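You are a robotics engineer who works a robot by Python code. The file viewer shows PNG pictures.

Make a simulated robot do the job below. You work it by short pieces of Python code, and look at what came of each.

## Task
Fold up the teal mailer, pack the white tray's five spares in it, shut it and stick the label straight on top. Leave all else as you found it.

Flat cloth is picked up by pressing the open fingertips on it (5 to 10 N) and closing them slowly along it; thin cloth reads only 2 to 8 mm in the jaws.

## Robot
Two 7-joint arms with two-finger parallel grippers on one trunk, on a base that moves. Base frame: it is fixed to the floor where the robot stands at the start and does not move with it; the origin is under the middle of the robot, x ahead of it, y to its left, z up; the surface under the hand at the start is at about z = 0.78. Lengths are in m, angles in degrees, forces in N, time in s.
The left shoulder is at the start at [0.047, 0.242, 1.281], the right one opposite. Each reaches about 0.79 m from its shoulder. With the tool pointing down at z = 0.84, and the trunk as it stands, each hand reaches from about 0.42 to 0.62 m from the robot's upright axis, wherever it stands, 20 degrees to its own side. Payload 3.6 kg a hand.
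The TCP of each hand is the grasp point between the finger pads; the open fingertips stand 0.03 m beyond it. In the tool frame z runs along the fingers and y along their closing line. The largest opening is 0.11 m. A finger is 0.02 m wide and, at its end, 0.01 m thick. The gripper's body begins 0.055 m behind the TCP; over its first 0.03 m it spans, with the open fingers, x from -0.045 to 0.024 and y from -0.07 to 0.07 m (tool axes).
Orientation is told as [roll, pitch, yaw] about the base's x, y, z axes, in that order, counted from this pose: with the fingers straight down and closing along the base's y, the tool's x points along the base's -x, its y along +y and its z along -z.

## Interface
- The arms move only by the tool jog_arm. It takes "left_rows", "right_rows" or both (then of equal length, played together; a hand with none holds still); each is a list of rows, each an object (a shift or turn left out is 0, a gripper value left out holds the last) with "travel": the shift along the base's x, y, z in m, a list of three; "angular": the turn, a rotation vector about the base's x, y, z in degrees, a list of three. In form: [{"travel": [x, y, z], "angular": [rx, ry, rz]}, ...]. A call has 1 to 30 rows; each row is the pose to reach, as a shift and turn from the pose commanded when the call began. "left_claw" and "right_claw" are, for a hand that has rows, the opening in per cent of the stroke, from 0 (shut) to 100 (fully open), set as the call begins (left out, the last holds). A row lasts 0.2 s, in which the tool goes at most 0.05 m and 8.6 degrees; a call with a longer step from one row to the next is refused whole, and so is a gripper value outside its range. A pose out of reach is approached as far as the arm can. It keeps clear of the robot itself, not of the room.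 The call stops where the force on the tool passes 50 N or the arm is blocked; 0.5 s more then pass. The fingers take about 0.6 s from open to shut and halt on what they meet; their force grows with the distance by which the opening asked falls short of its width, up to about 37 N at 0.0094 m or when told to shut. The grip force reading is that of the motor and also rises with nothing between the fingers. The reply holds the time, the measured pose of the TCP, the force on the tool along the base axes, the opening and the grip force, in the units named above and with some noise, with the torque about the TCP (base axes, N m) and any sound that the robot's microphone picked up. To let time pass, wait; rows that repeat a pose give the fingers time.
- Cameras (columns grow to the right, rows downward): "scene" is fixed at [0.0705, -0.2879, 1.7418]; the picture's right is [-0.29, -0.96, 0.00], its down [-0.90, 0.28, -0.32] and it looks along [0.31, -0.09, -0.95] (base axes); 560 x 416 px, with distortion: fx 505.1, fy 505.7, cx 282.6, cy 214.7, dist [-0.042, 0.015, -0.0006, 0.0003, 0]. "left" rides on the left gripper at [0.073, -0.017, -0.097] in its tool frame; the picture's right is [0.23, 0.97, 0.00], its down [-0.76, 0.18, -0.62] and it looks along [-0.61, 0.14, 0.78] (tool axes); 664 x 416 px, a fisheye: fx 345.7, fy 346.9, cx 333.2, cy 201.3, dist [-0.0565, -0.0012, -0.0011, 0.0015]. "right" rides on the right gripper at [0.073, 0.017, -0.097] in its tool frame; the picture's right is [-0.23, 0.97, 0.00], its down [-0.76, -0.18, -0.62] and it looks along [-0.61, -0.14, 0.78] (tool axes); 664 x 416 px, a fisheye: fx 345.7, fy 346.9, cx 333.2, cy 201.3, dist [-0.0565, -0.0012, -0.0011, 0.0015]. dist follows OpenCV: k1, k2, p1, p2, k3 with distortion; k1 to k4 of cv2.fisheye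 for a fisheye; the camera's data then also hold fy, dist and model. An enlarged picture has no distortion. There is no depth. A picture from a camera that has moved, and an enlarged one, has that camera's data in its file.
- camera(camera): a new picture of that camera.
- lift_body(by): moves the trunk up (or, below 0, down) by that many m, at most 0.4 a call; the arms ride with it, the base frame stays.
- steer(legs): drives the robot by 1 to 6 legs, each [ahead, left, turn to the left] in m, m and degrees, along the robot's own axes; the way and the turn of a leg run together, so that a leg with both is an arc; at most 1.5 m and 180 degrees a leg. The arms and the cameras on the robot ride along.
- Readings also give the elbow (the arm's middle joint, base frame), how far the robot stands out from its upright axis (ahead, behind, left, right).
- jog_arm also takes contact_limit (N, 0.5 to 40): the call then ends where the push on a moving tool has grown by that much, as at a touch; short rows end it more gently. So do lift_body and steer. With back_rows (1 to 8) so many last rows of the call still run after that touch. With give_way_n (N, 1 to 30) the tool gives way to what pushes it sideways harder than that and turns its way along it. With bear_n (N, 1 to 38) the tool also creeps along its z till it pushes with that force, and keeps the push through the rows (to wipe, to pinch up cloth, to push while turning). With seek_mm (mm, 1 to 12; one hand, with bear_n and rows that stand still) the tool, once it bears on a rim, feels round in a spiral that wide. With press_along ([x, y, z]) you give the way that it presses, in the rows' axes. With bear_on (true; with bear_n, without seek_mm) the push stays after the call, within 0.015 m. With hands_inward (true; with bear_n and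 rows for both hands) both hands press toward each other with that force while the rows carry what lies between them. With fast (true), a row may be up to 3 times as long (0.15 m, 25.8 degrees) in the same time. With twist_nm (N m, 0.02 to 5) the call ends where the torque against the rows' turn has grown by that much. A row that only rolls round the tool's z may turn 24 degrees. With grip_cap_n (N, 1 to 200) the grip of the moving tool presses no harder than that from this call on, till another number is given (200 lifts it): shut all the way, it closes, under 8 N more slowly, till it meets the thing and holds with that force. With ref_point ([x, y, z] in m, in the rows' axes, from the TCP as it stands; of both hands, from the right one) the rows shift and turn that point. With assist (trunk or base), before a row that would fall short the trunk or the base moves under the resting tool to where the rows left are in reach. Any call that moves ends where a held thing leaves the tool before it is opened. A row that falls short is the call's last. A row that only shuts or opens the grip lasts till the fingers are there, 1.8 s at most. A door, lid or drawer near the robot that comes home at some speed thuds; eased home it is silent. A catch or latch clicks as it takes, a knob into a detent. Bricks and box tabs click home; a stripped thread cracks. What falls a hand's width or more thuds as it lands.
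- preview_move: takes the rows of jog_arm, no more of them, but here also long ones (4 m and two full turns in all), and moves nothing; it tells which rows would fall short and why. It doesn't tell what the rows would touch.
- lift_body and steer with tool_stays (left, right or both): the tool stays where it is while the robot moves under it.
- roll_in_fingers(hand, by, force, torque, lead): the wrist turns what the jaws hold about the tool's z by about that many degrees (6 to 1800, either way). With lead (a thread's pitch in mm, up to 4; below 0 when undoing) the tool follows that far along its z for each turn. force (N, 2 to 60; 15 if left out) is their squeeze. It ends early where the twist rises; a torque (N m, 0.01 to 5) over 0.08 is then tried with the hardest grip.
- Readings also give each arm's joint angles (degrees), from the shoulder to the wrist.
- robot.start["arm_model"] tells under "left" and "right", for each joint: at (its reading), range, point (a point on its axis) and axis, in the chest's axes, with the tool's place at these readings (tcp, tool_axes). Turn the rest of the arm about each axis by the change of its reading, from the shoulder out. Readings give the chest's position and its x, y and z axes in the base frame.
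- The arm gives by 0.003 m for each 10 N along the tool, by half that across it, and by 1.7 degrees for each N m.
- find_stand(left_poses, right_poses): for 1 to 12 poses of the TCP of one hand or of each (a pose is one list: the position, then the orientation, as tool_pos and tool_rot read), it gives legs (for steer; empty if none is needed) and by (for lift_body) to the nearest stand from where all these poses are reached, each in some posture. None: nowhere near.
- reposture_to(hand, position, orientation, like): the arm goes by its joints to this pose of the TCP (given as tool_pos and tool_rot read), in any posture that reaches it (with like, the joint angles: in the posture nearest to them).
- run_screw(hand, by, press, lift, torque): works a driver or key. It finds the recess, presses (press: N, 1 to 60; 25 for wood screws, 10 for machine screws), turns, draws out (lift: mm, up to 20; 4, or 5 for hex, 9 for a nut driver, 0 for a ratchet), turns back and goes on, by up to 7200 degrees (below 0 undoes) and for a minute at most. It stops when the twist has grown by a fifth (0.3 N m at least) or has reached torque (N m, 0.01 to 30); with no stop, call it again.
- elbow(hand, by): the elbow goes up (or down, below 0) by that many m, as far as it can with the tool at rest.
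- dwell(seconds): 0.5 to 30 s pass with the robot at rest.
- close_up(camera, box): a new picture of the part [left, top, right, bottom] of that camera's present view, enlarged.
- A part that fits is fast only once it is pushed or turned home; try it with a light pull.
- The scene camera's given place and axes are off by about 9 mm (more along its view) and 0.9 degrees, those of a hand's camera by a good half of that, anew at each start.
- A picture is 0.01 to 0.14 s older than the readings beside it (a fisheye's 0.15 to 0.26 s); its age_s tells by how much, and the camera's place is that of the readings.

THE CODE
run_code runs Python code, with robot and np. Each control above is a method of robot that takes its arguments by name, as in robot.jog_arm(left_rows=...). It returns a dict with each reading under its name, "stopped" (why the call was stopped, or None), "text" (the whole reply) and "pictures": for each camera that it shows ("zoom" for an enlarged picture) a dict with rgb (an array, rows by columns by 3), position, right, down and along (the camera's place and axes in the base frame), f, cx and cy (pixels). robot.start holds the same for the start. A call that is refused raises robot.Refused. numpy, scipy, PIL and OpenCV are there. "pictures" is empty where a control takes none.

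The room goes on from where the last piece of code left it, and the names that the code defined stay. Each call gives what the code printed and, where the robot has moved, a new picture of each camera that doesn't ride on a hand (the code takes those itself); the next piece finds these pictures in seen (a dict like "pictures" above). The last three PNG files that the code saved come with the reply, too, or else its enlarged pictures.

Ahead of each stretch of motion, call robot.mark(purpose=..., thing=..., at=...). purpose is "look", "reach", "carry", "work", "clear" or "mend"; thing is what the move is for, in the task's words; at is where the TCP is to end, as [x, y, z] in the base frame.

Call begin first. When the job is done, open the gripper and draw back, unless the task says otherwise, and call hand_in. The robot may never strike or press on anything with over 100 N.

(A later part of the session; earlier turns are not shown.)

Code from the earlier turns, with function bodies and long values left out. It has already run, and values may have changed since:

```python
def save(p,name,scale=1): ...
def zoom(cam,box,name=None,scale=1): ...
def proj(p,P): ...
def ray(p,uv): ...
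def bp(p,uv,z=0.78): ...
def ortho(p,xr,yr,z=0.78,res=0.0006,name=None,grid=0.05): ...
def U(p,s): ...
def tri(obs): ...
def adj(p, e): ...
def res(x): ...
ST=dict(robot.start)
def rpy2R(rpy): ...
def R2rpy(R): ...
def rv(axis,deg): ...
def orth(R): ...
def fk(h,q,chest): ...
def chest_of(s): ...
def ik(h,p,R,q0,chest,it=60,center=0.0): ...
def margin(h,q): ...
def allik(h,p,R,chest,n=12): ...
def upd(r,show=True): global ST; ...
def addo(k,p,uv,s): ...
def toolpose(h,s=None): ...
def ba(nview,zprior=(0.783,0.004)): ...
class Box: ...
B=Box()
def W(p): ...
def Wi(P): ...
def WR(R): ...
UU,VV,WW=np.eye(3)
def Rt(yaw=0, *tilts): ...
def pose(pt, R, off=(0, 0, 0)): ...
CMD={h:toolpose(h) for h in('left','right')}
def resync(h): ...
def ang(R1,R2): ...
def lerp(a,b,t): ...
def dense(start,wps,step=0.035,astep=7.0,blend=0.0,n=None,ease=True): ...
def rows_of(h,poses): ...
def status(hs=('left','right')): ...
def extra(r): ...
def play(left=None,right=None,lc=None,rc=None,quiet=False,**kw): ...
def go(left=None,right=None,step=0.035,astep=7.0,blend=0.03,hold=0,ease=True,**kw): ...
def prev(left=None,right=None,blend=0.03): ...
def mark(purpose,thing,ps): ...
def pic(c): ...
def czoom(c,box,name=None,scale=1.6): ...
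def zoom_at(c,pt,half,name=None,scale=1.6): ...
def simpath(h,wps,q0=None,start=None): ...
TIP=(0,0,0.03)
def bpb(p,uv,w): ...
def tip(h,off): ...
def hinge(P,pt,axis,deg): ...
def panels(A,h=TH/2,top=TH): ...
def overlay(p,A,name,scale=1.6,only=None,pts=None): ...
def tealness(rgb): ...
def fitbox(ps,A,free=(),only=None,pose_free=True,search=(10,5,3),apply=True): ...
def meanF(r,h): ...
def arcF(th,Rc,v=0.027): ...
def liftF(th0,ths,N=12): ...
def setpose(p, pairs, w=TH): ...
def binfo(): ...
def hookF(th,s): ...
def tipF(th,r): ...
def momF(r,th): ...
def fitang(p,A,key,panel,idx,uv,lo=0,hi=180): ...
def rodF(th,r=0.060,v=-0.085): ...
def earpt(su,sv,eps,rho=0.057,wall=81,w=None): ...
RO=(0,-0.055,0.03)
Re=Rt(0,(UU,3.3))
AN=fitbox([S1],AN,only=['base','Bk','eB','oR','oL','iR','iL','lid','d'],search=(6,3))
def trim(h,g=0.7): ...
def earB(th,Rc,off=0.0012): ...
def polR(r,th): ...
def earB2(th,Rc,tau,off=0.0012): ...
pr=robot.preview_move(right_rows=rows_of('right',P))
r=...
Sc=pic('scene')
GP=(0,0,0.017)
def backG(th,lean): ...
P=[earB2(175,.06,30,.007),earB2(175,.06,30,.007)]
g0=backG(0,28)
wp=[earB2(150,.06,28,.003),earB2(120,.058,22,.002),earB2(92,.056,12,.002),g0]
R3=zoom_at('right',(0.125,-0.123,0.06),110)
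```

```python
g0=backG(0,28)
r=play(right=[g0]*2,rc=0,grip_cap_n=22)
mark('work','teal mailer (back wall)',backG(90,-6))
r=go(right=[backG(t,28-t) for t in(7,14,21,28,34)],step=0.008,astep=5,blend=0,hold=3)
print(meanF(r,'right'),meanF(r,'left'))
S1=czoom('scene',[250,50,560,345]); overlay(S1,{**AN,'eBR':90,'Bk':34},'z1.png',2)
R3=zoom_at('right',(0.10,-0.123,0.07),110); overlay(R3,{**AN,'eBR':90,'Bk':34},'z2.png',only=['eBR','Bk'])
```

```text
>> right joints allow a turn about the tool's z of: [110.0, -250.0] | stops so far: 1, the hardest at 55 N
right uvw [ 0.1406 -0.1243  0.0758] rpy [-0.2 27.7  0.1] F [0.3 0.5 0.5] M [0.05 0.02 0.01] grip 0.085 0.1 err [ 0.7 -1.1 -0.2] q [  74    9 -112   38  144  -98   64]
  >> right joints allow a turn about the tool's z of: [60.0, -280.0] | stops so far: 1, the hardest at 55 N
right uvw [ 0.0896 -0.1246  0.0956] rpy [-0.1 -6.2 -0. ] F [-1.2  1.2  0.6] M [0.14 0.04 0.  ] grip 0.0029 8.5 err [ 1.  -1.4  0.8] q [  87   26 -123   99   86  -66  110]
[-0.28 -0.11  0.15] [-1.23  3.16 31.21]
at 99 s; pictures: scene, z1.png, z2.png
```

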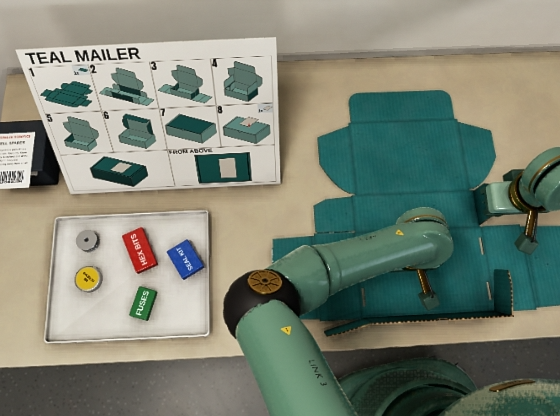

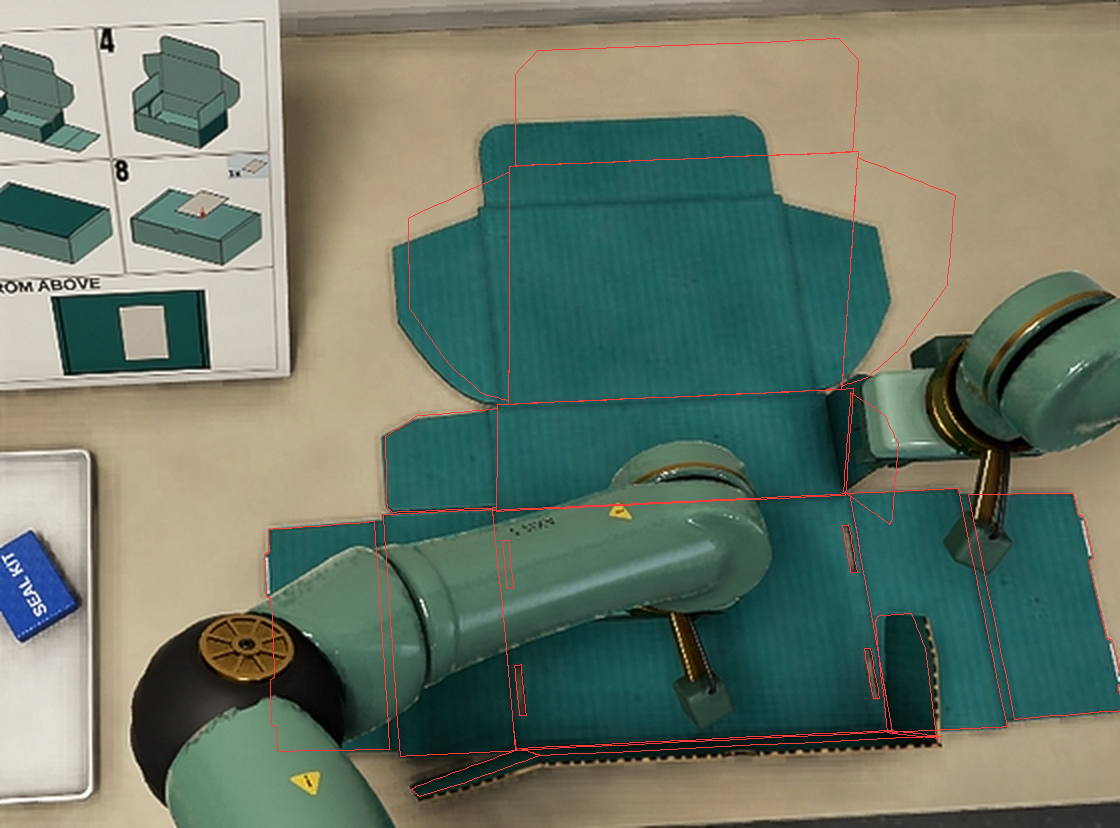

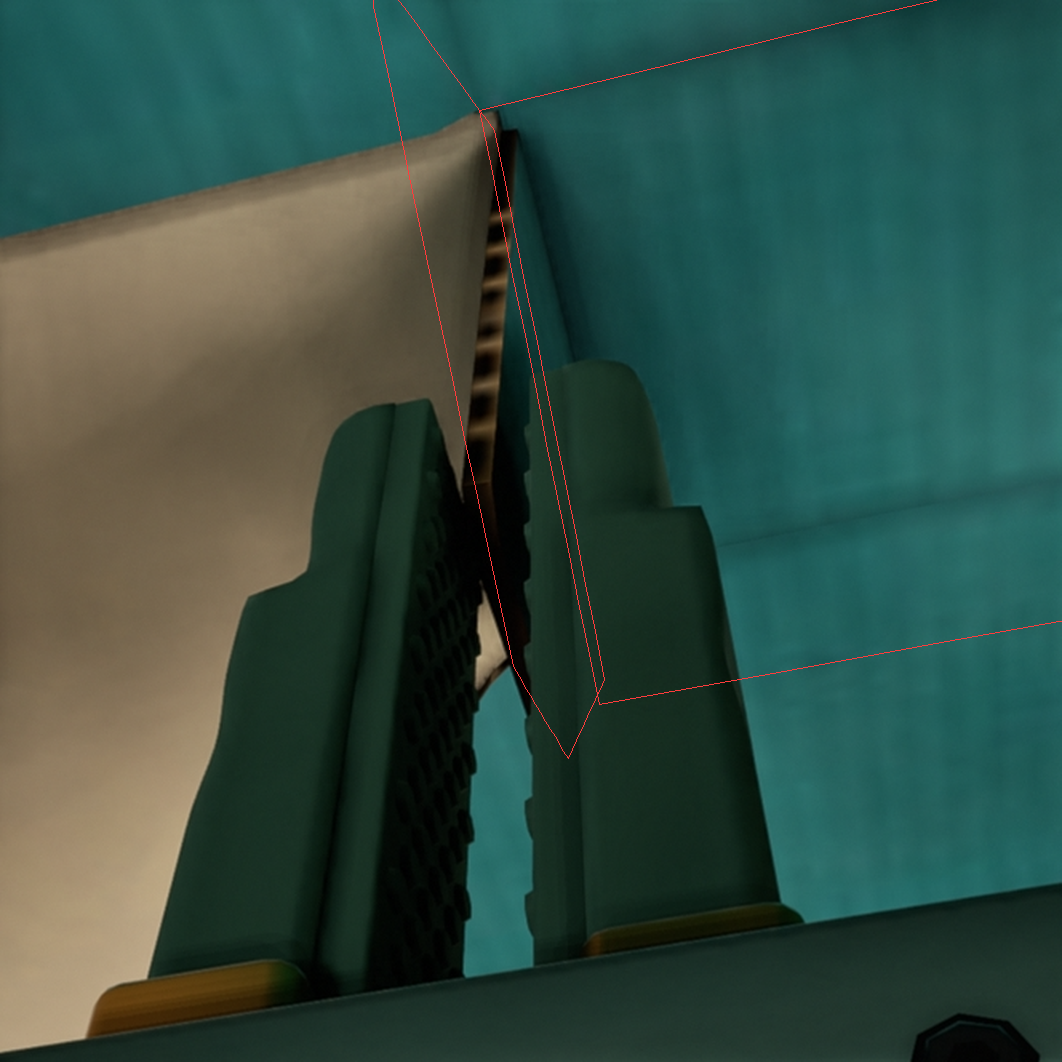

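```python
mark('mend','teal mailer (regrip the back right ear)',g0)
go(right=[backG(t,28-t) for t in(24,12,0)],step=0.014,astep=8,blend=0,rc=14,quiet=True)
def shut(h,cap=200,n=2,maxit=4):
    r=play(**{h:[CMD[h]]*n},**{h[0]+'c':0},grip_cap_n=cap,quiet=True)
    for i in range(maxit):
        if ST[h+'_grasp_force']>0.75*min(cap,28): break
        r=play(**{h:[CMD[h]]*2},quiet=True)
    status([h]); return r
shut('right',24,n=3)
```

```text
>> right joints allow a turn about the tool's z of: [110.0, -250.0] | stops so far: 1, the hardest at 55 N
  >> right joints allow a turn about the tool's z of: [110.0, -250.0] | stops so far: 1, the hardest at 55 N
right uvw [ 0.1397 -0.1221  0.0777] rpy [ 0.3 27.8 -0. ] F [0.7 2.7 1.4] M [ 0.26  0.05 -0.04] grip 0.0022 23.3 err [-0.2  1.1  1.7] q [  74    9 -110   39  144  -99   65]
at 102 s; pictures: scene
```

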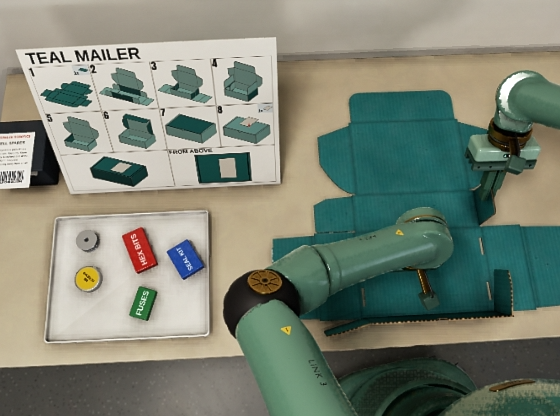

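```python
def backG(th,lean,v=-0.1218):
    t=np.radians(50.9+th); return pose((0.0835+0.0768*np.cos(t),v,0.0018+0.0768*np.sin(t)),Rt(0,(VV,lean)),GP)
mark('work','teal mailer (back wall)',backG(90,-6))
r=go(right=[backG(t,28-t) for t in(7,14,21,28,34)],step=0.008,astep=5,blend=0,hold=3)
print(meanF(r,'right'),meanF(r,'left'))
S1=czoom('scene',[250,50,560,345]); overlay(S1,{**AN,'eBR':90,'Bk':34},'z1.png',2)
R3=zoom_at('right',(0.10,-0.123,0.07),110); overlay(R3,{**AN,'eBR':90,'Bk':34},'z2.png',only=['eBR','Bk'])
```

```text
>> right joints allow a turn about the tool's z of: [60.0, -280.0] | stops so far: 1, the hardest at 55 N
right uvw [ 0.091  -0.1223  0.0953] rpy [ 0.2 -6.2 -0.2] F [ 4.9  0.3 -1.6] M [ 0.07 -0.16 -0.03] grip 0.0022 22.8 err [ 2.5 -0.5  0.1] q [  88   26 -124   98   87  -64  109]
[ 5.29  0.08 -1.53] [-3.26  2.22 31.76]
at 104 s; pictures: scene, z1.png, z2.png
```

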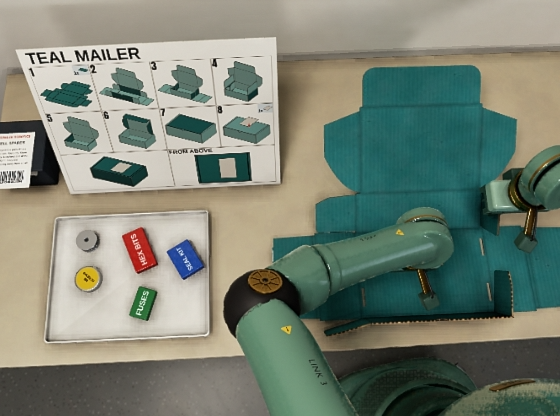

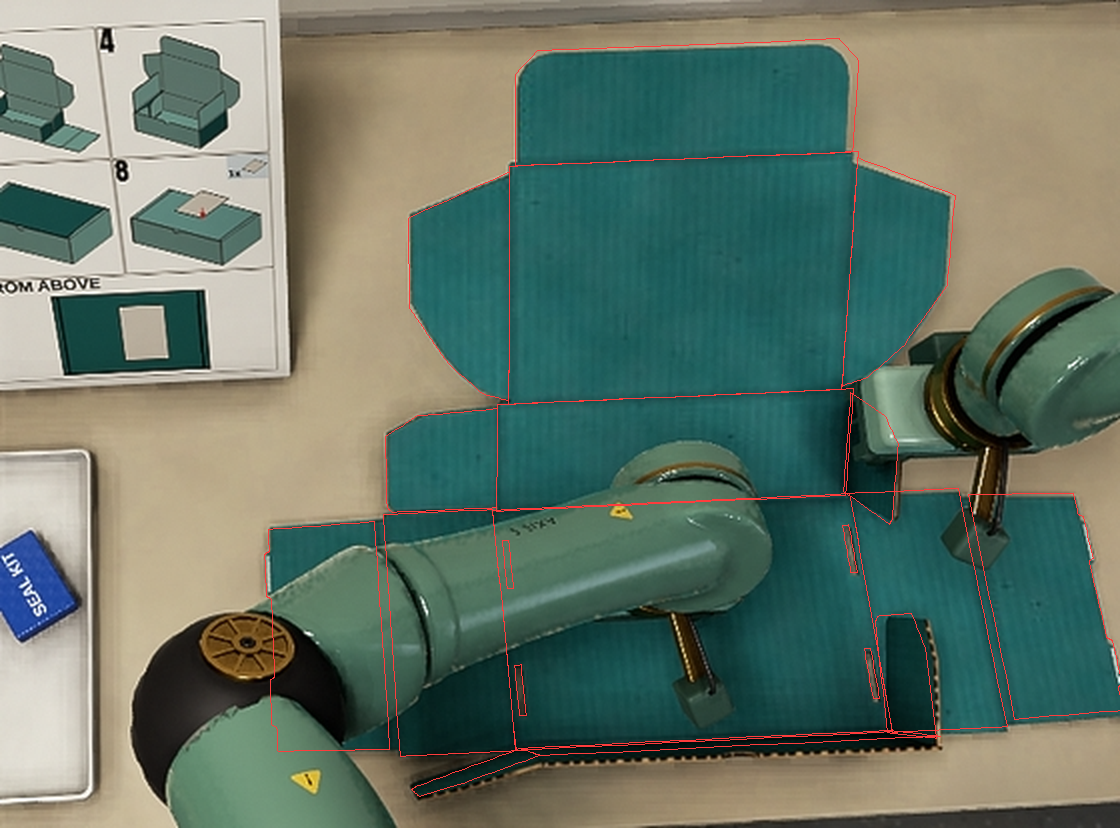

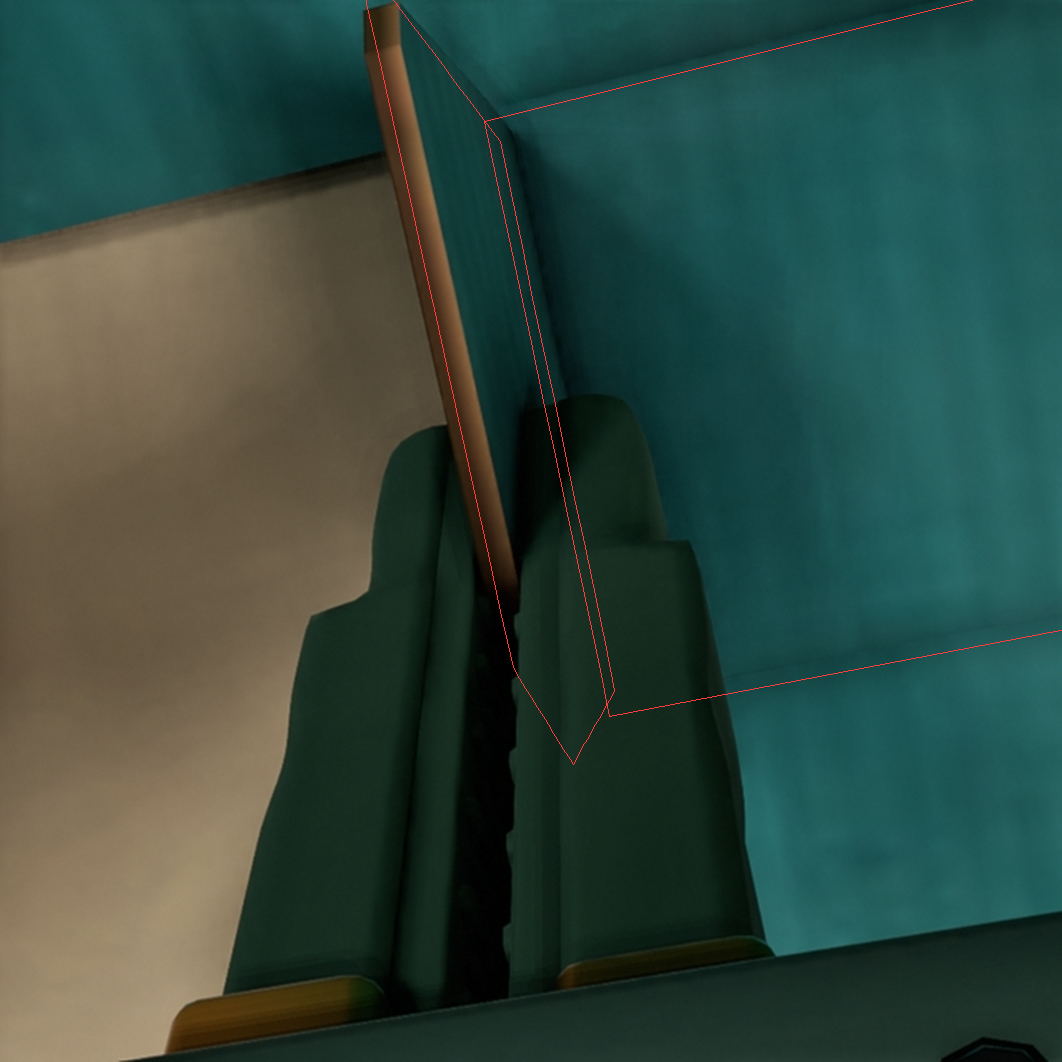

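```python
r=go(right=[backG(t,-6) for t in(45,56,67,78,90)],step=0.01,astep=5,blend=0,hold=3)
print(meanF(r,'right'),meanF(r,'left'))
S1=czoom('scene',[250,100,560,380]); AN.update(eBR=90,Bk=85,F=75)
AN=fitbox([S1],AN,only=['base','oR','oL','iR','iL'],search=(6,3)); overlay(S1,AN,'z1.png',2)
R3=zoom_at('right',(0.03,-0.123,0.03),150); overlay(R3,AN,'z2.png',only=['eBR','Bk','slot'])
```

```text
>> right joints allow a turn about the tool's z of: [50.0, -300.0] | stops so far: 1, the hardest at 55 N
right uvw [ 0.023  -0.1235  0.0721] rpy [ 0.  -6.9 -0.3] F [-1.4 -1.4 11.9] M [ 0.   -0.32 -0.14] grip 0.0026 20.3 err [ 0.8 -1.7  5. ] q [  83   26 -126  108   75  -68  126]
[-0.94 -2.29 12.74] [-1.39  0.87 30.21]
fit du,dv(mm),dyaw [-2.52 -0.22 -1.19] {} n [62] rms 0.89
at 107 s; pictures: scene, z1.png, z2.png
```

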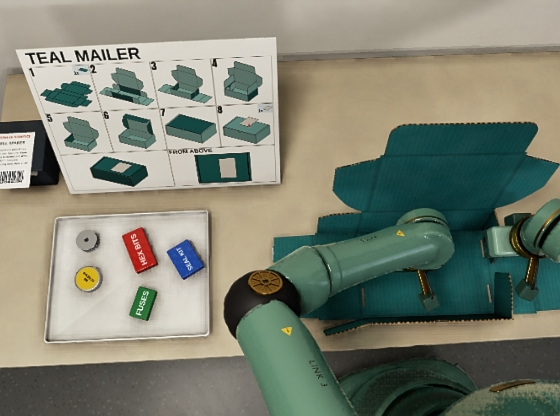

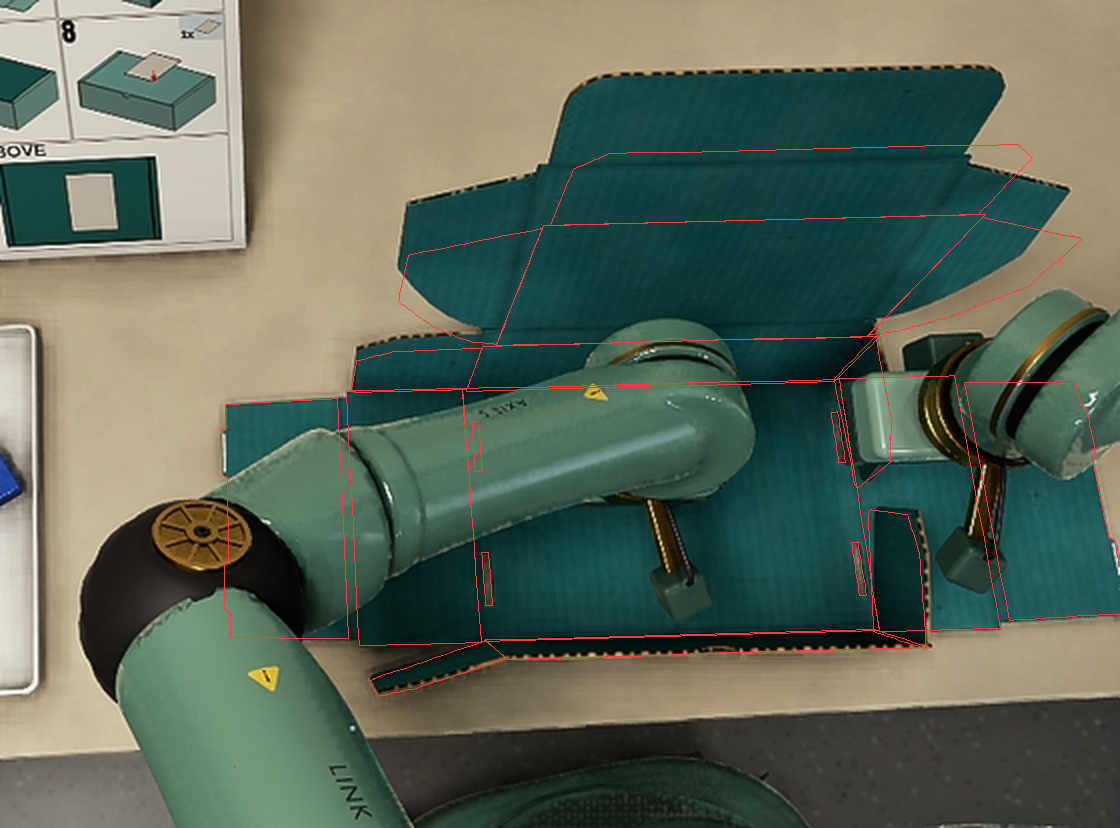

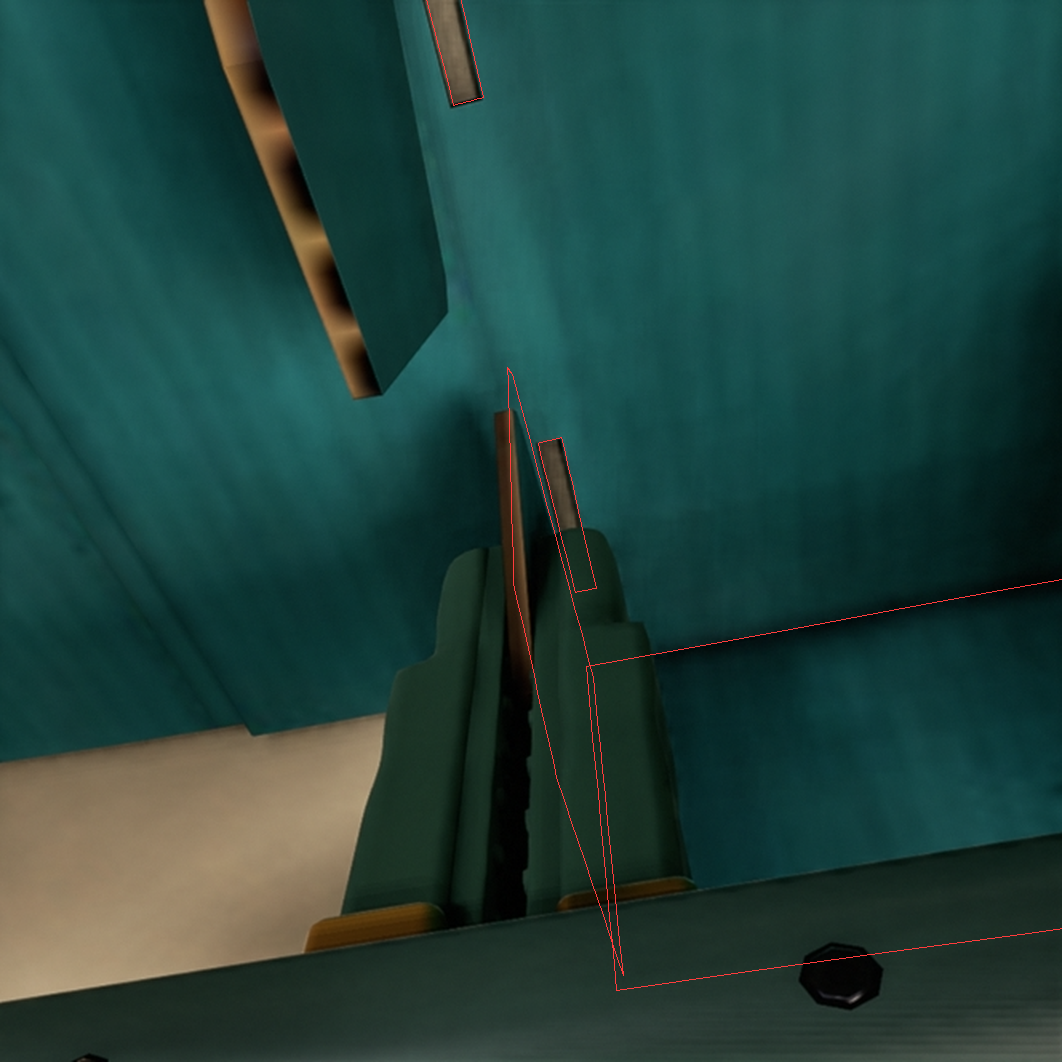

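```python
Rk=Rt(0,(VV,-6))
dn=pose((0.027,-0.1222,0.009),Rk,TIP)
mark('work','teal mailer (back wall upright)',pose((0.027,-0.1222,0.004),Rk,TIP))
r=go(right=[pose((0.021,-0.1222,0.03),Rk,TIP),dn],step=0.007,blend=0.005,hold=2,rc=0,grip_cap_n=12)
print(meanF(r,'right'),tip('right',TIP))
S1=czoom('scene',[250,100,560,380]); AN.update(Bk=90)
AN=fitbox([S1],AN,only=['base','oR','oL','iR','iL'],search=(6,3)); overlay(S1,AN,'z1.png',2)
R3=zoom_at('right',(0.03,-0.123,0.03),150); overlay(R3,AN,'z2.png',only=['eBR','Bk','slot'])
```

```text
>> right joints allow a turn about the tool's z of: [50.0, -300.0] | stops so far: 1, the hardest at 55 N
right uvw [ 0.0197 -0.1224  0.0422] rpy [ 0.  -6.2  0.3] F [-7.9  0.8 11.5] M [-0.06 -0.11  0.06] grip 0.0026 12.7 err [-4.2 -0.2  3.4] q [  79   24 -126  104   72  -66  126]
[-7.92  1.36 11.84] [ 0.02293051 -0.12239027  0.01237547]
fit du,dv(mm),dyaw [-4.53 -0.52 -0.85] {} n [78] rms 1.29
at 108 s; pictures: scene, z1.png, z2.png
```

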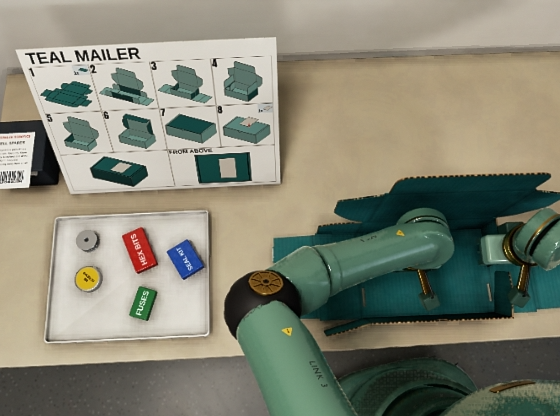

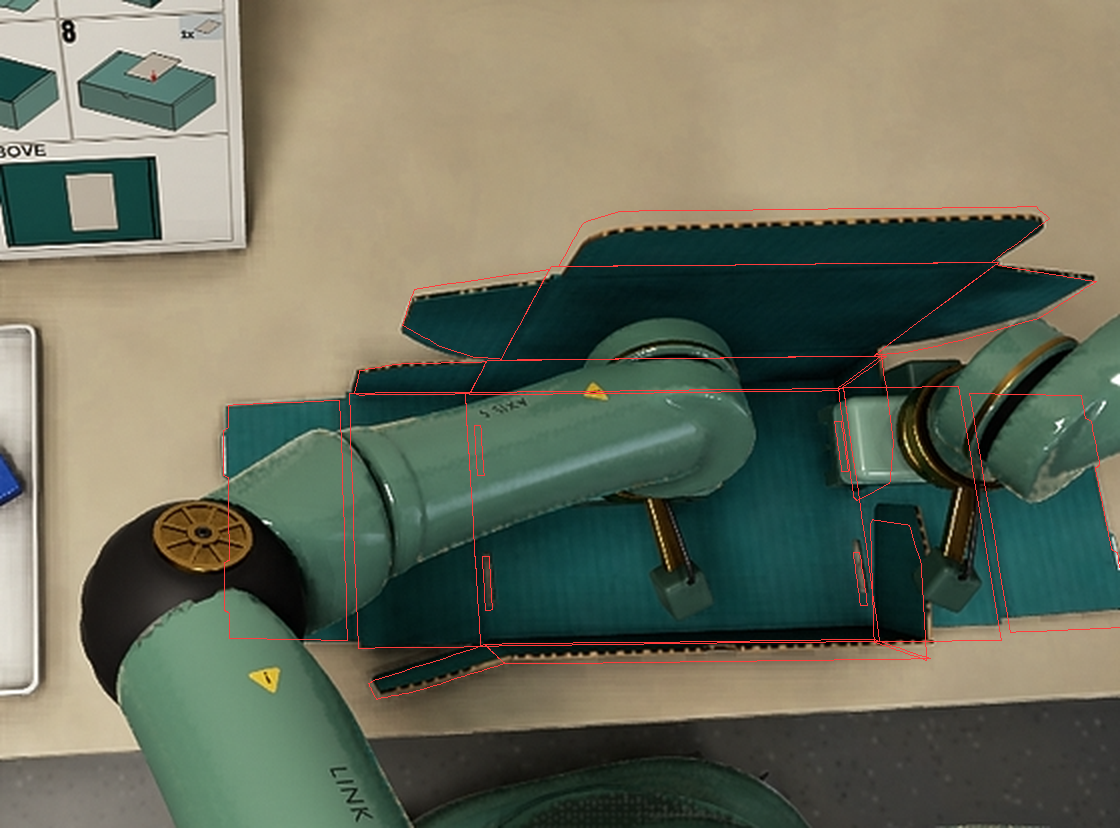

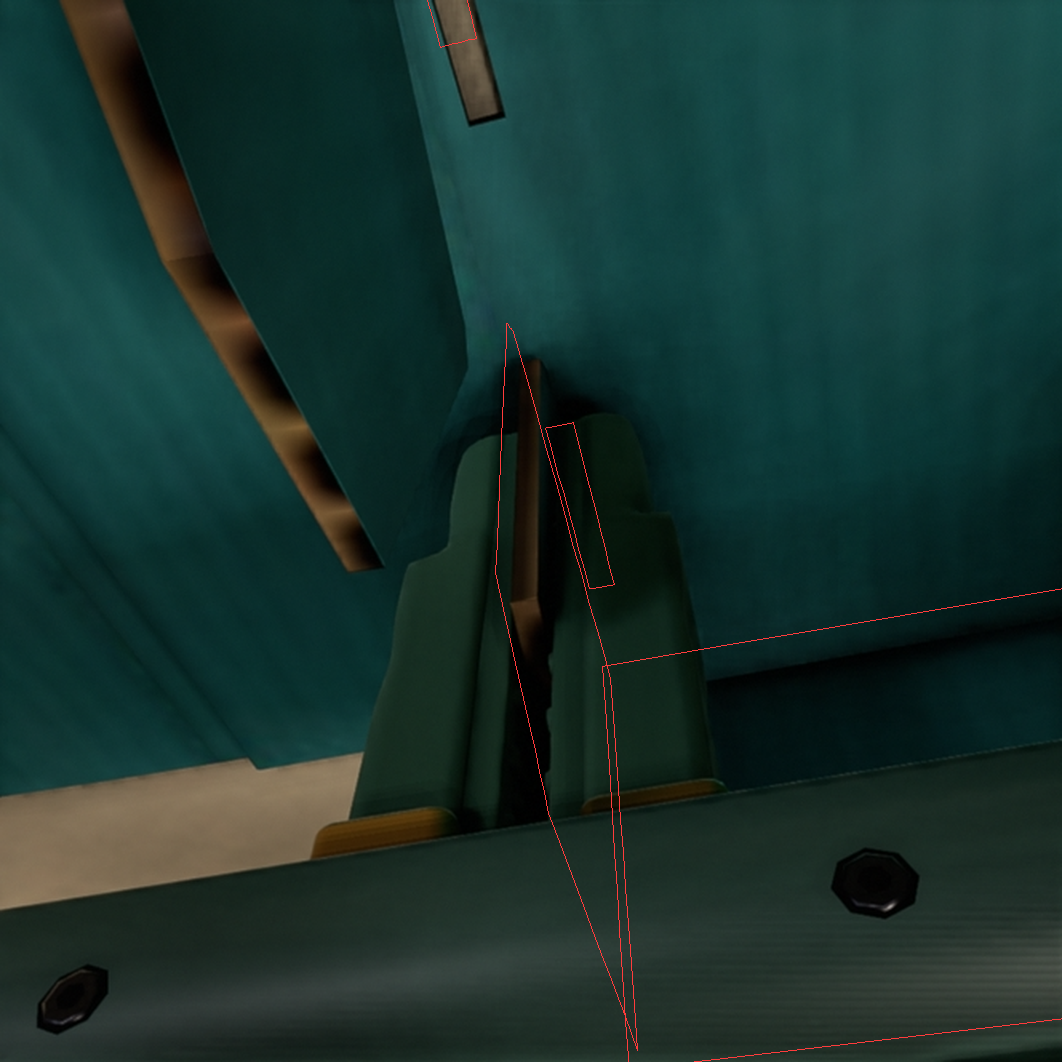

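```python
AN=fitbox([S1],AN,only=['iR','iL'],search=(12,5,3)); binfo(); print(tip('right',TIP))
a=CMD['right']; b=(a[0]+B.R@np.array([-0.0035,0,-0.006]),a[1]); c=(a[0]+B.R@np.array([-0.0035,0,-0.011]),a[1])
r=play(right=[b,c,c,c]); print(meanF(r,'right'),tip('right',TIP))
r=play(right=[c]*3,rc=0,grip_cap_n=200); print(meanF(r,'right'),tip('right',TIP))
S1=czoom('scene',[250,100,560,380]); AN=fitbox([S1],AN,only=['iR','iL'],search=(6,3)); overlay(S1,AN,'z1.png',2)
R3=zoom_at('right',(0.03,-0.123,0.03),150); overlay(R3,AN,'z2.png',only=['eBR','Bk','slot'])
L2=pic('left'); overlay(L2,AN,'l.png',1.5,only=['F','eF','base','slot','eBL','iL'])
```

```text
fit du,dv(mm),dyaw [5.63 0.04 1.32] {} n [37] rms 0.66
box at [ 0.1842 -0.6124  0.78  ] yaw -16.01
[ 0.0208289  -0.12199597  0.01237547]
  >> right joints allow a turn about the tool's z of: [50.0, -300.0] | stops so far: 1, the hardest at 55 N
right uvw [ 0.0166 -0.1208  0.0339] rpy [ 0.1 -6.6 -0.1] F [-1.8  0.4 16.3] M [-0.08 -0.21  0.09] grip 0.0026 11.8 err [-1.6  1.   6.1] q [  77   24 -126  103   70  -66  126]
[-2.31 -0.14 16.02] [ 0.02007426 -0.12075807  0.00409886]
  >> right joints allow a turn about the tool's z of: [50.0, -300.0] | stops so far: 1, the hardest at 55 N
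right uvw [ 0.0167 -0.1207  0.0338] rpy [ 0.1 -6.8 -0.3] F [-1.9 -0.6 18.2] M [-0.14 -0.12  0.16] grip 0.0023 37.1 err [-1.6  1.1  6. ] q [  77   24 -126  103   70  -66  126]
[-1.89 -0.55 17.06] [ 0.02024695 -0.12064693  0.00401108]
fit du,dv(mm),dyaw [ 0.05 -0.19  0.01] {} n [36] rms 0.65
at 110 s; pictures: scene, z1.png, z2.png, l.png
```

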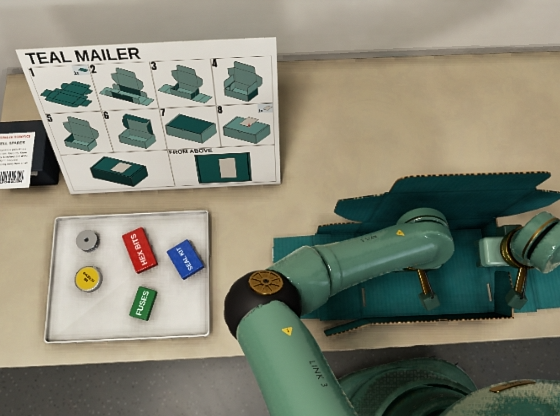

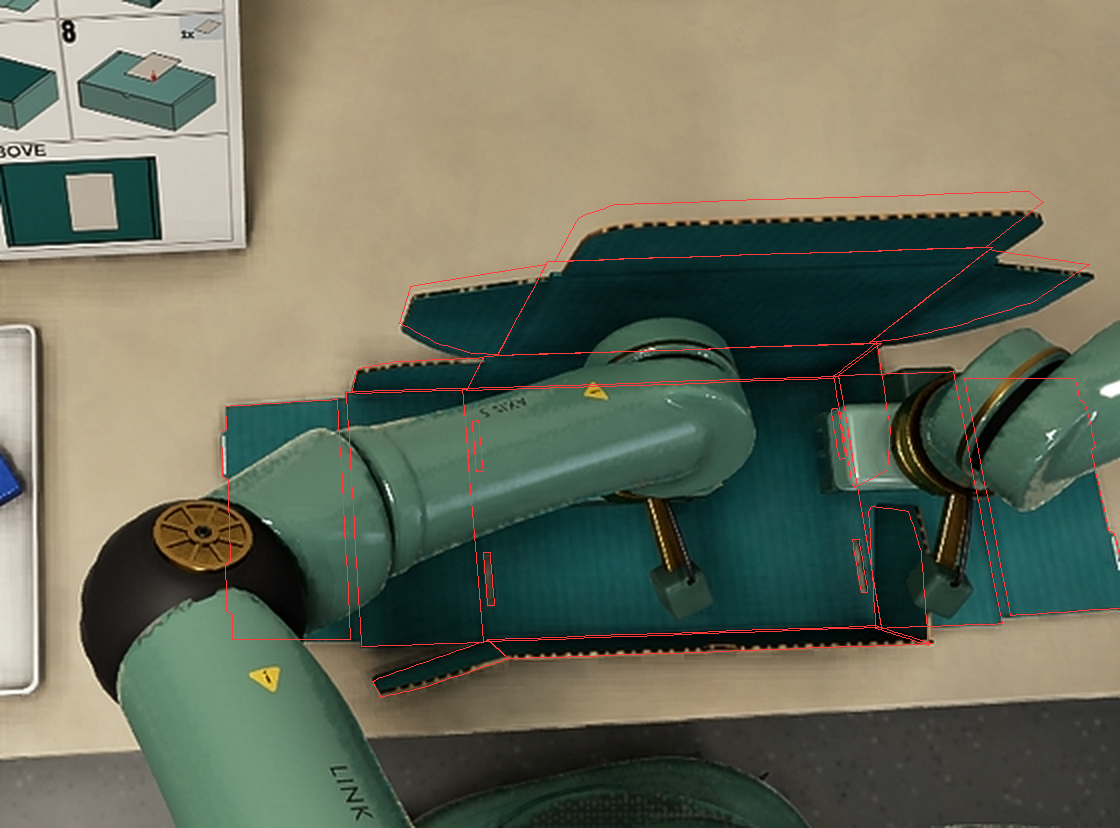

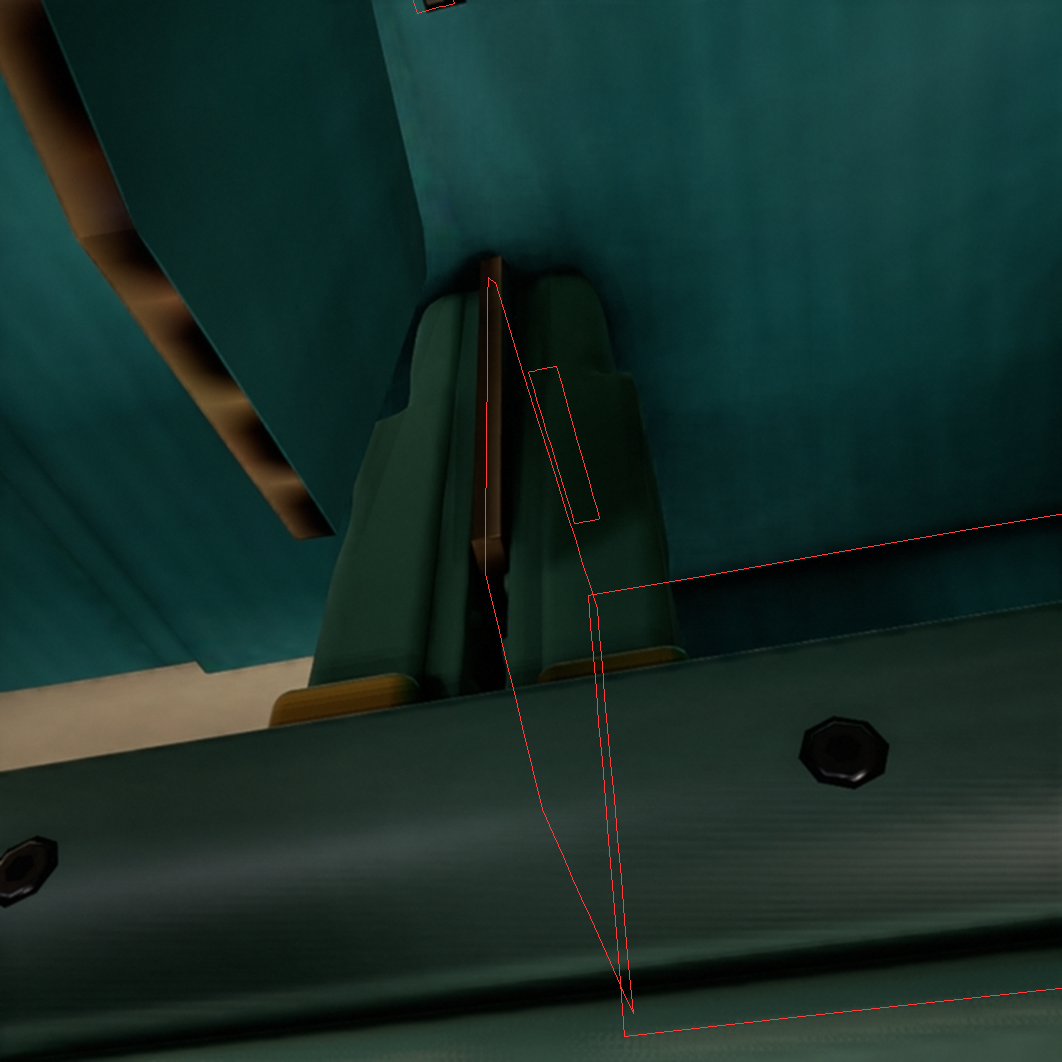

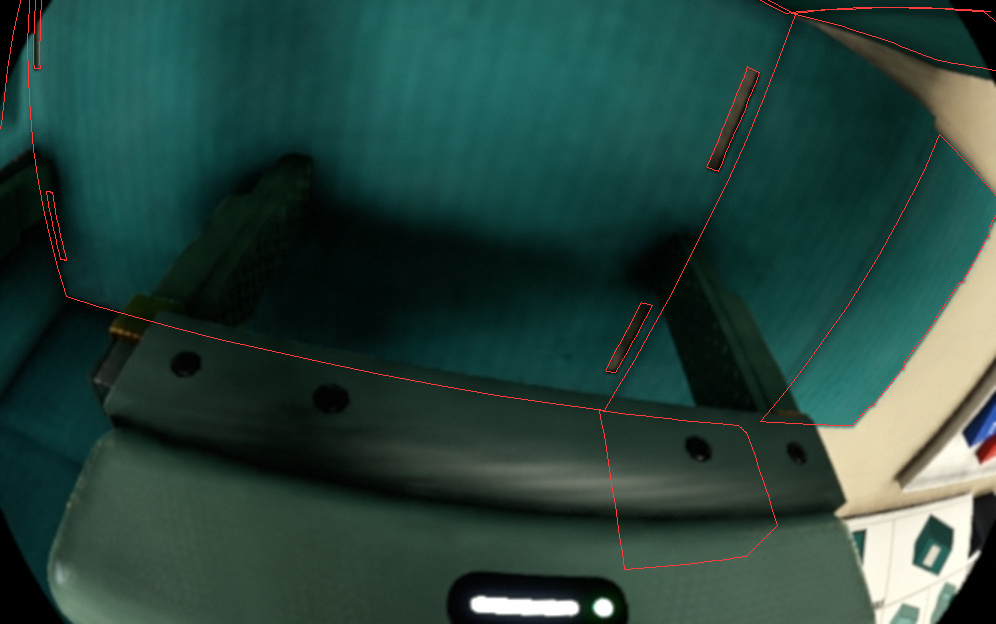

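```python
def rot_about(ps,pt,axis,deg):
    Rr_=rv(B.R@np.asarray(axis,float),deg); c=W(pt); return (c+Rr_@(ps[0]-c),Rr_@ps[1])
act=(toolpose('right')[0],CMD['right'][1])
h1=rot_about(act,(0.0835,0,0.0014),VV,5.5)
mark('work','teal mailer (set the back wall square)',h1)
r=play(right=[lerp(act,h1,0.4),h1,h1]); print(meanF(r,'right'),tip('right',TIP))
h2=(h1[0]+B.R@np.array([0.012,0,-0.0065]),h1[1]); h3=(h1[0]+B.R@np.array([0.009,0,-0.011]),h1[1])
r=play(right=[h1,h1,lerp(h1,h2,0.5),h2,h2,lerp(h2,h3,0.5),h3],rc=0,grip_cap_n=8); print(meanF(r,'right'),tip('right',TIP))
r=play(right=[h3]*3,rc=0,grip_cap_n=200); print(meanF(r,'right'),tip('right',TIP))
S1=czoom('scene',[250,100,560,380]); AN['Bk']=88; AN=fitbox([S1],AN,only=['iR','iL'],search=(6,3)); overlay(S1,AN,'z1.png',2)
```

```text
>> right joints allow a turn about the tool's z of: [50.0, -290.0] | stops so far: 1, the hardest at 55 N
right uvw [ 0.0203 -0.1214  0.041 ] rpy [-0.2 -0.4  0.1] F [1.2 2.7 1.1] M [0.01 0.04 0.21] grip 0.0023 37.0 err [ 0.3 -0.9  0.9] q [  79   25 -125  101   81  -63  116]
[1.19 2.73 1.1 ] [ 0.02054202 -0.12151885  0.01100091]
  >> right joints allow a turn about the tool's z of: [60.0, -290.0] | stops so far: 1, the hardest at 55 N
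right uvw [ 0.0284 -0.1209  0.0338] rpy [ 0.  -0.8 -0.4] F [-4.5  1.1 13.5] M [-0.1  -0.19  0.09] grip 0.0029 9.0 err [-0.7 -0.4  4.7] q [  78   24 -125   98   81  -62  114]
[-4.48  1.11 13.5 ] [ 0.02881376 -0.12087343  0.00380292]
  >> right joints allow a turn about the tool's z of: [60.0, -290.0] | stops so far: 1, the hardest at 55 N
right uvw [ 0.0284 -0.1209  0.0338] rpy [ 0.  -0.8 -0.2] F [-2.6 -0.1 13.8] M [-0.13  0.02  0.03] grip 0.0024 36.6 err [-0.7 -0.4  4.7] q [  78   24 -125   98   81  -62  114]
[-3.2   0.7  12.53] [ 0.02881376 -0.12087196  0.00380292]
fit du,dv(mm),dyaw [0.97 0.69 0.42] {} n [43] rms 0.82
at 113 s; pictures: scene, z1.png
```

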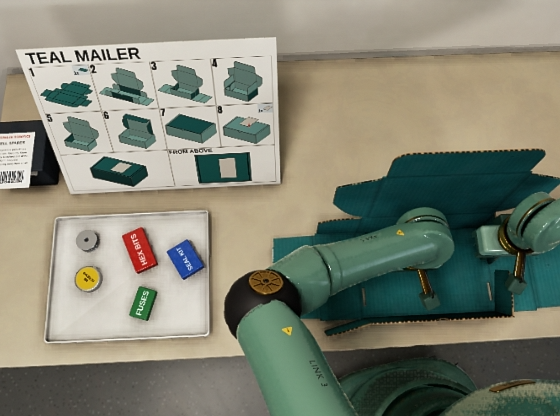

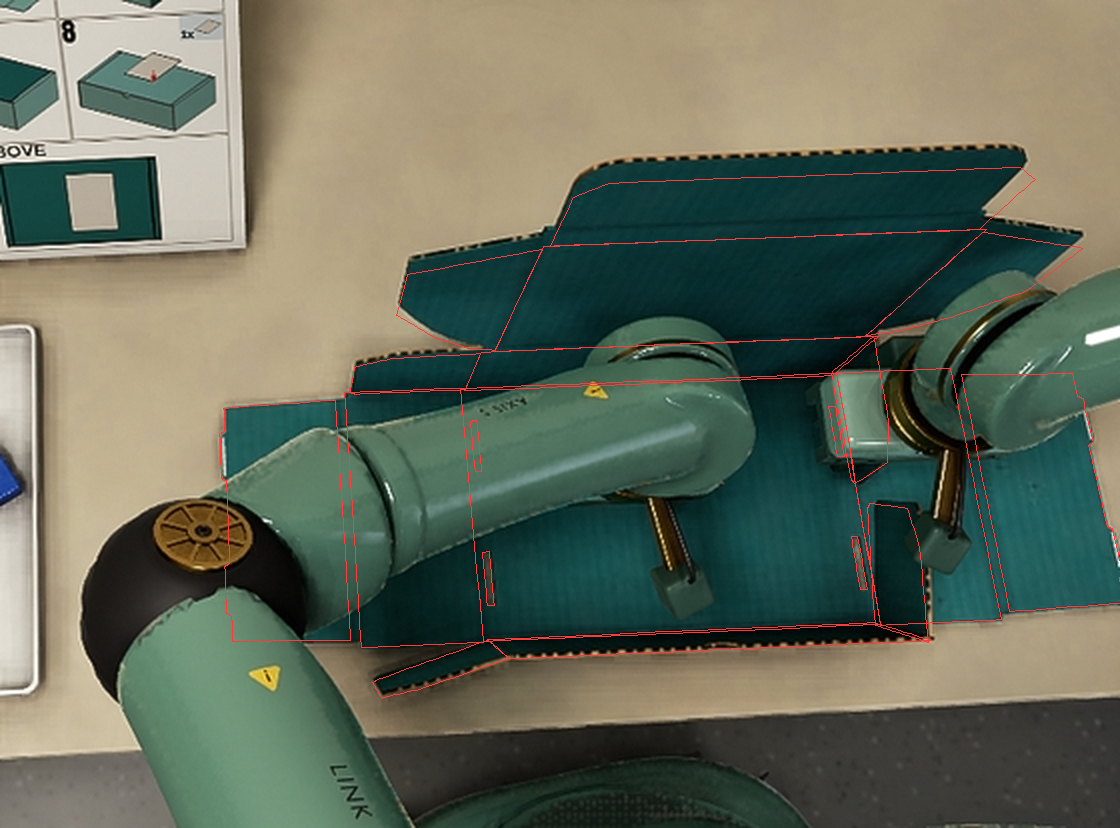

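```python
AN['Bk']=85.5
mark('work','teal mailer (hold it by the back right ear)',toolpose('right'))
play(right=[CMD['right']]*2,bear_n=22,bear_on=True)
CORN=np.array([[sx*0.01,sy*0.01,0] for sx in(1,-1) for sy in(1,-1)])
def earpose(su,sv,eps,R,wall,rho=0.057,w=0.024):
    e=np.radians(eps); lean=np.tan(np.radians(90-wall))
    H=np.array([su*(0.083+(w+0.005)*lean),sv*0.1232,w])
    d=np.array([-su*np.sin(e),sv*np.cos(e),0]); n=np.array([su*np.cos(e),sv*np.sin(e),0])
    c=(-(CORN@R.T)@n).max()+0.0016
    return pose(H+rho*d+c*n,R,TIP)
def RL(yaw=0,lean=50): return Rt(0,(UU,-lean),(WW,yaw))
def yawB(e): return np.interp(e,[0,60,172],[0,0,32])
wB=[earpose(1,1,e,RL(yawB(e)),85.5) for e in (0,25,50,75,100,125,150,165,173)]
resync('left')
a=CMD['left']
w1=[pose((0.008,0.0625,0.016),Rt(0),TIP),pose((0.008,0.13,0.028),RL(0,15),TIP),pose((0.03,0.225,0.035),RL(0,40),TIP),pose((0.085,0.235,0.028),RL(),TIP),pose((0.112,0.215,0.025),RL(),TIP),pose((0.106,0.181,0.024),RL(),TIP)]
q=simpath('left',w1); q=simpath('left',wB,q,w1[-1])
prev(left=w1+wB[::2])
print('sign corner',bpb(Sc,(281,184),0.0).round(3),'tray',bpb(Sc,(209,211),0.02).round(3),bpb(Sc,(211,336),0.02).round(3))
```

```text
>> right joints allow a turn about the tool's z of: [60.0, -290.0] | stops so far: 1, the hardest at 55 N
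right uvw [ 0.0265 -0.1217  0.0337] rpy [-0.  -0.8 -0.6] F [-3.2 -2.  21.3] M [-0.12  0.02  0.03] grip 0.0024 36.9 err [-0.5 -0.3  6.4] q [  78   24 -125   98   81  -62  114]
left end q [  43.   17.  -26.   37.  111. -101.   12.] worst err 0.0000 min margin 23 elbow [-0.15  0.3   0.28]
left end q [ 10.  17. -26.  89.  75. -63.  50.] worst err 0.0000 min margin 40 elbow [-0.3   0.28  0.21]
preview: every row is in reach
sign corner [0.191 0.265 0.   ] tray [0.133 0.407 0.02 ] [-0.105  0.403  0.02 ]
at 114 s; pictures: scene
```

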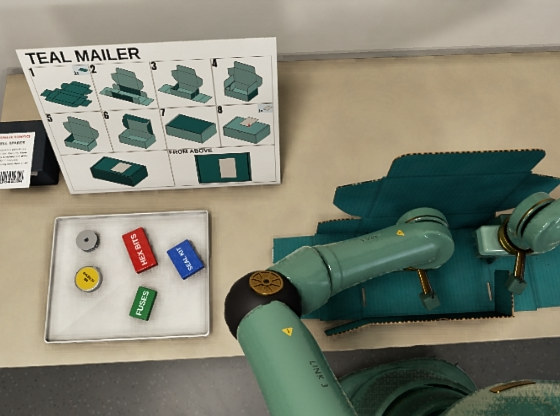

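```python
mark('reach','teal mailer (back left ear)',w1[-1])
go(left=[pose((0.008,0.07,0.016),Rt(0),TIP)],step=0.02,quiet=True); trim('left',0.9)
go(left=w1[1:],step=0.03,blend=0.02,lc=0); trim('left')
status(['right'])
S1=czoom('scene',[230,100,540,380]); AN=fitbox([S1],AN,only=['iR','iL'],search=(6,3)); overlay(S1,AN,'z1.png',2)
L2=pic('left'); overlay(L2,AN,'l.png',1.5,only=['Bk','eBL','base'])
```

```text
>> left joints allow a turn about the tool's z of: [260.0, -80.0] | stops so far: 1, the hardest at 55 N
  >> left joints allow a turn about the tool's z of: [180.0, -170.0] | stops so far: 1, the hardest at 55 N
left uvw [0.1054 0.2031 0.044 ] rpy [-49.9  -0.2   0.1] F [-0.5 -0.1  0.3] M [-0.02  0.01  0.02] grip 0.0 29.1 err [-0.6 -0.9  0.7] q [ 50  25 -62  38 138 -85   5]
right uvw [ 0.0266 -0.1217  0.0337] rpy [ 0.  -0.8 -0.5] F [-6.8 -0.9 22.4] M [-0.12 -0.13  0.02] grip 0.0023 36.8 err [-0.4 -0.4  6.4] q [  78   24 -125   98   80  -62  114]
fit du,dv(mm),dyaw [ 0.13 -0.66  0.03] {} n [55] rms 0.84
at 118 s; pictures: scene, z1.png, l.png
```

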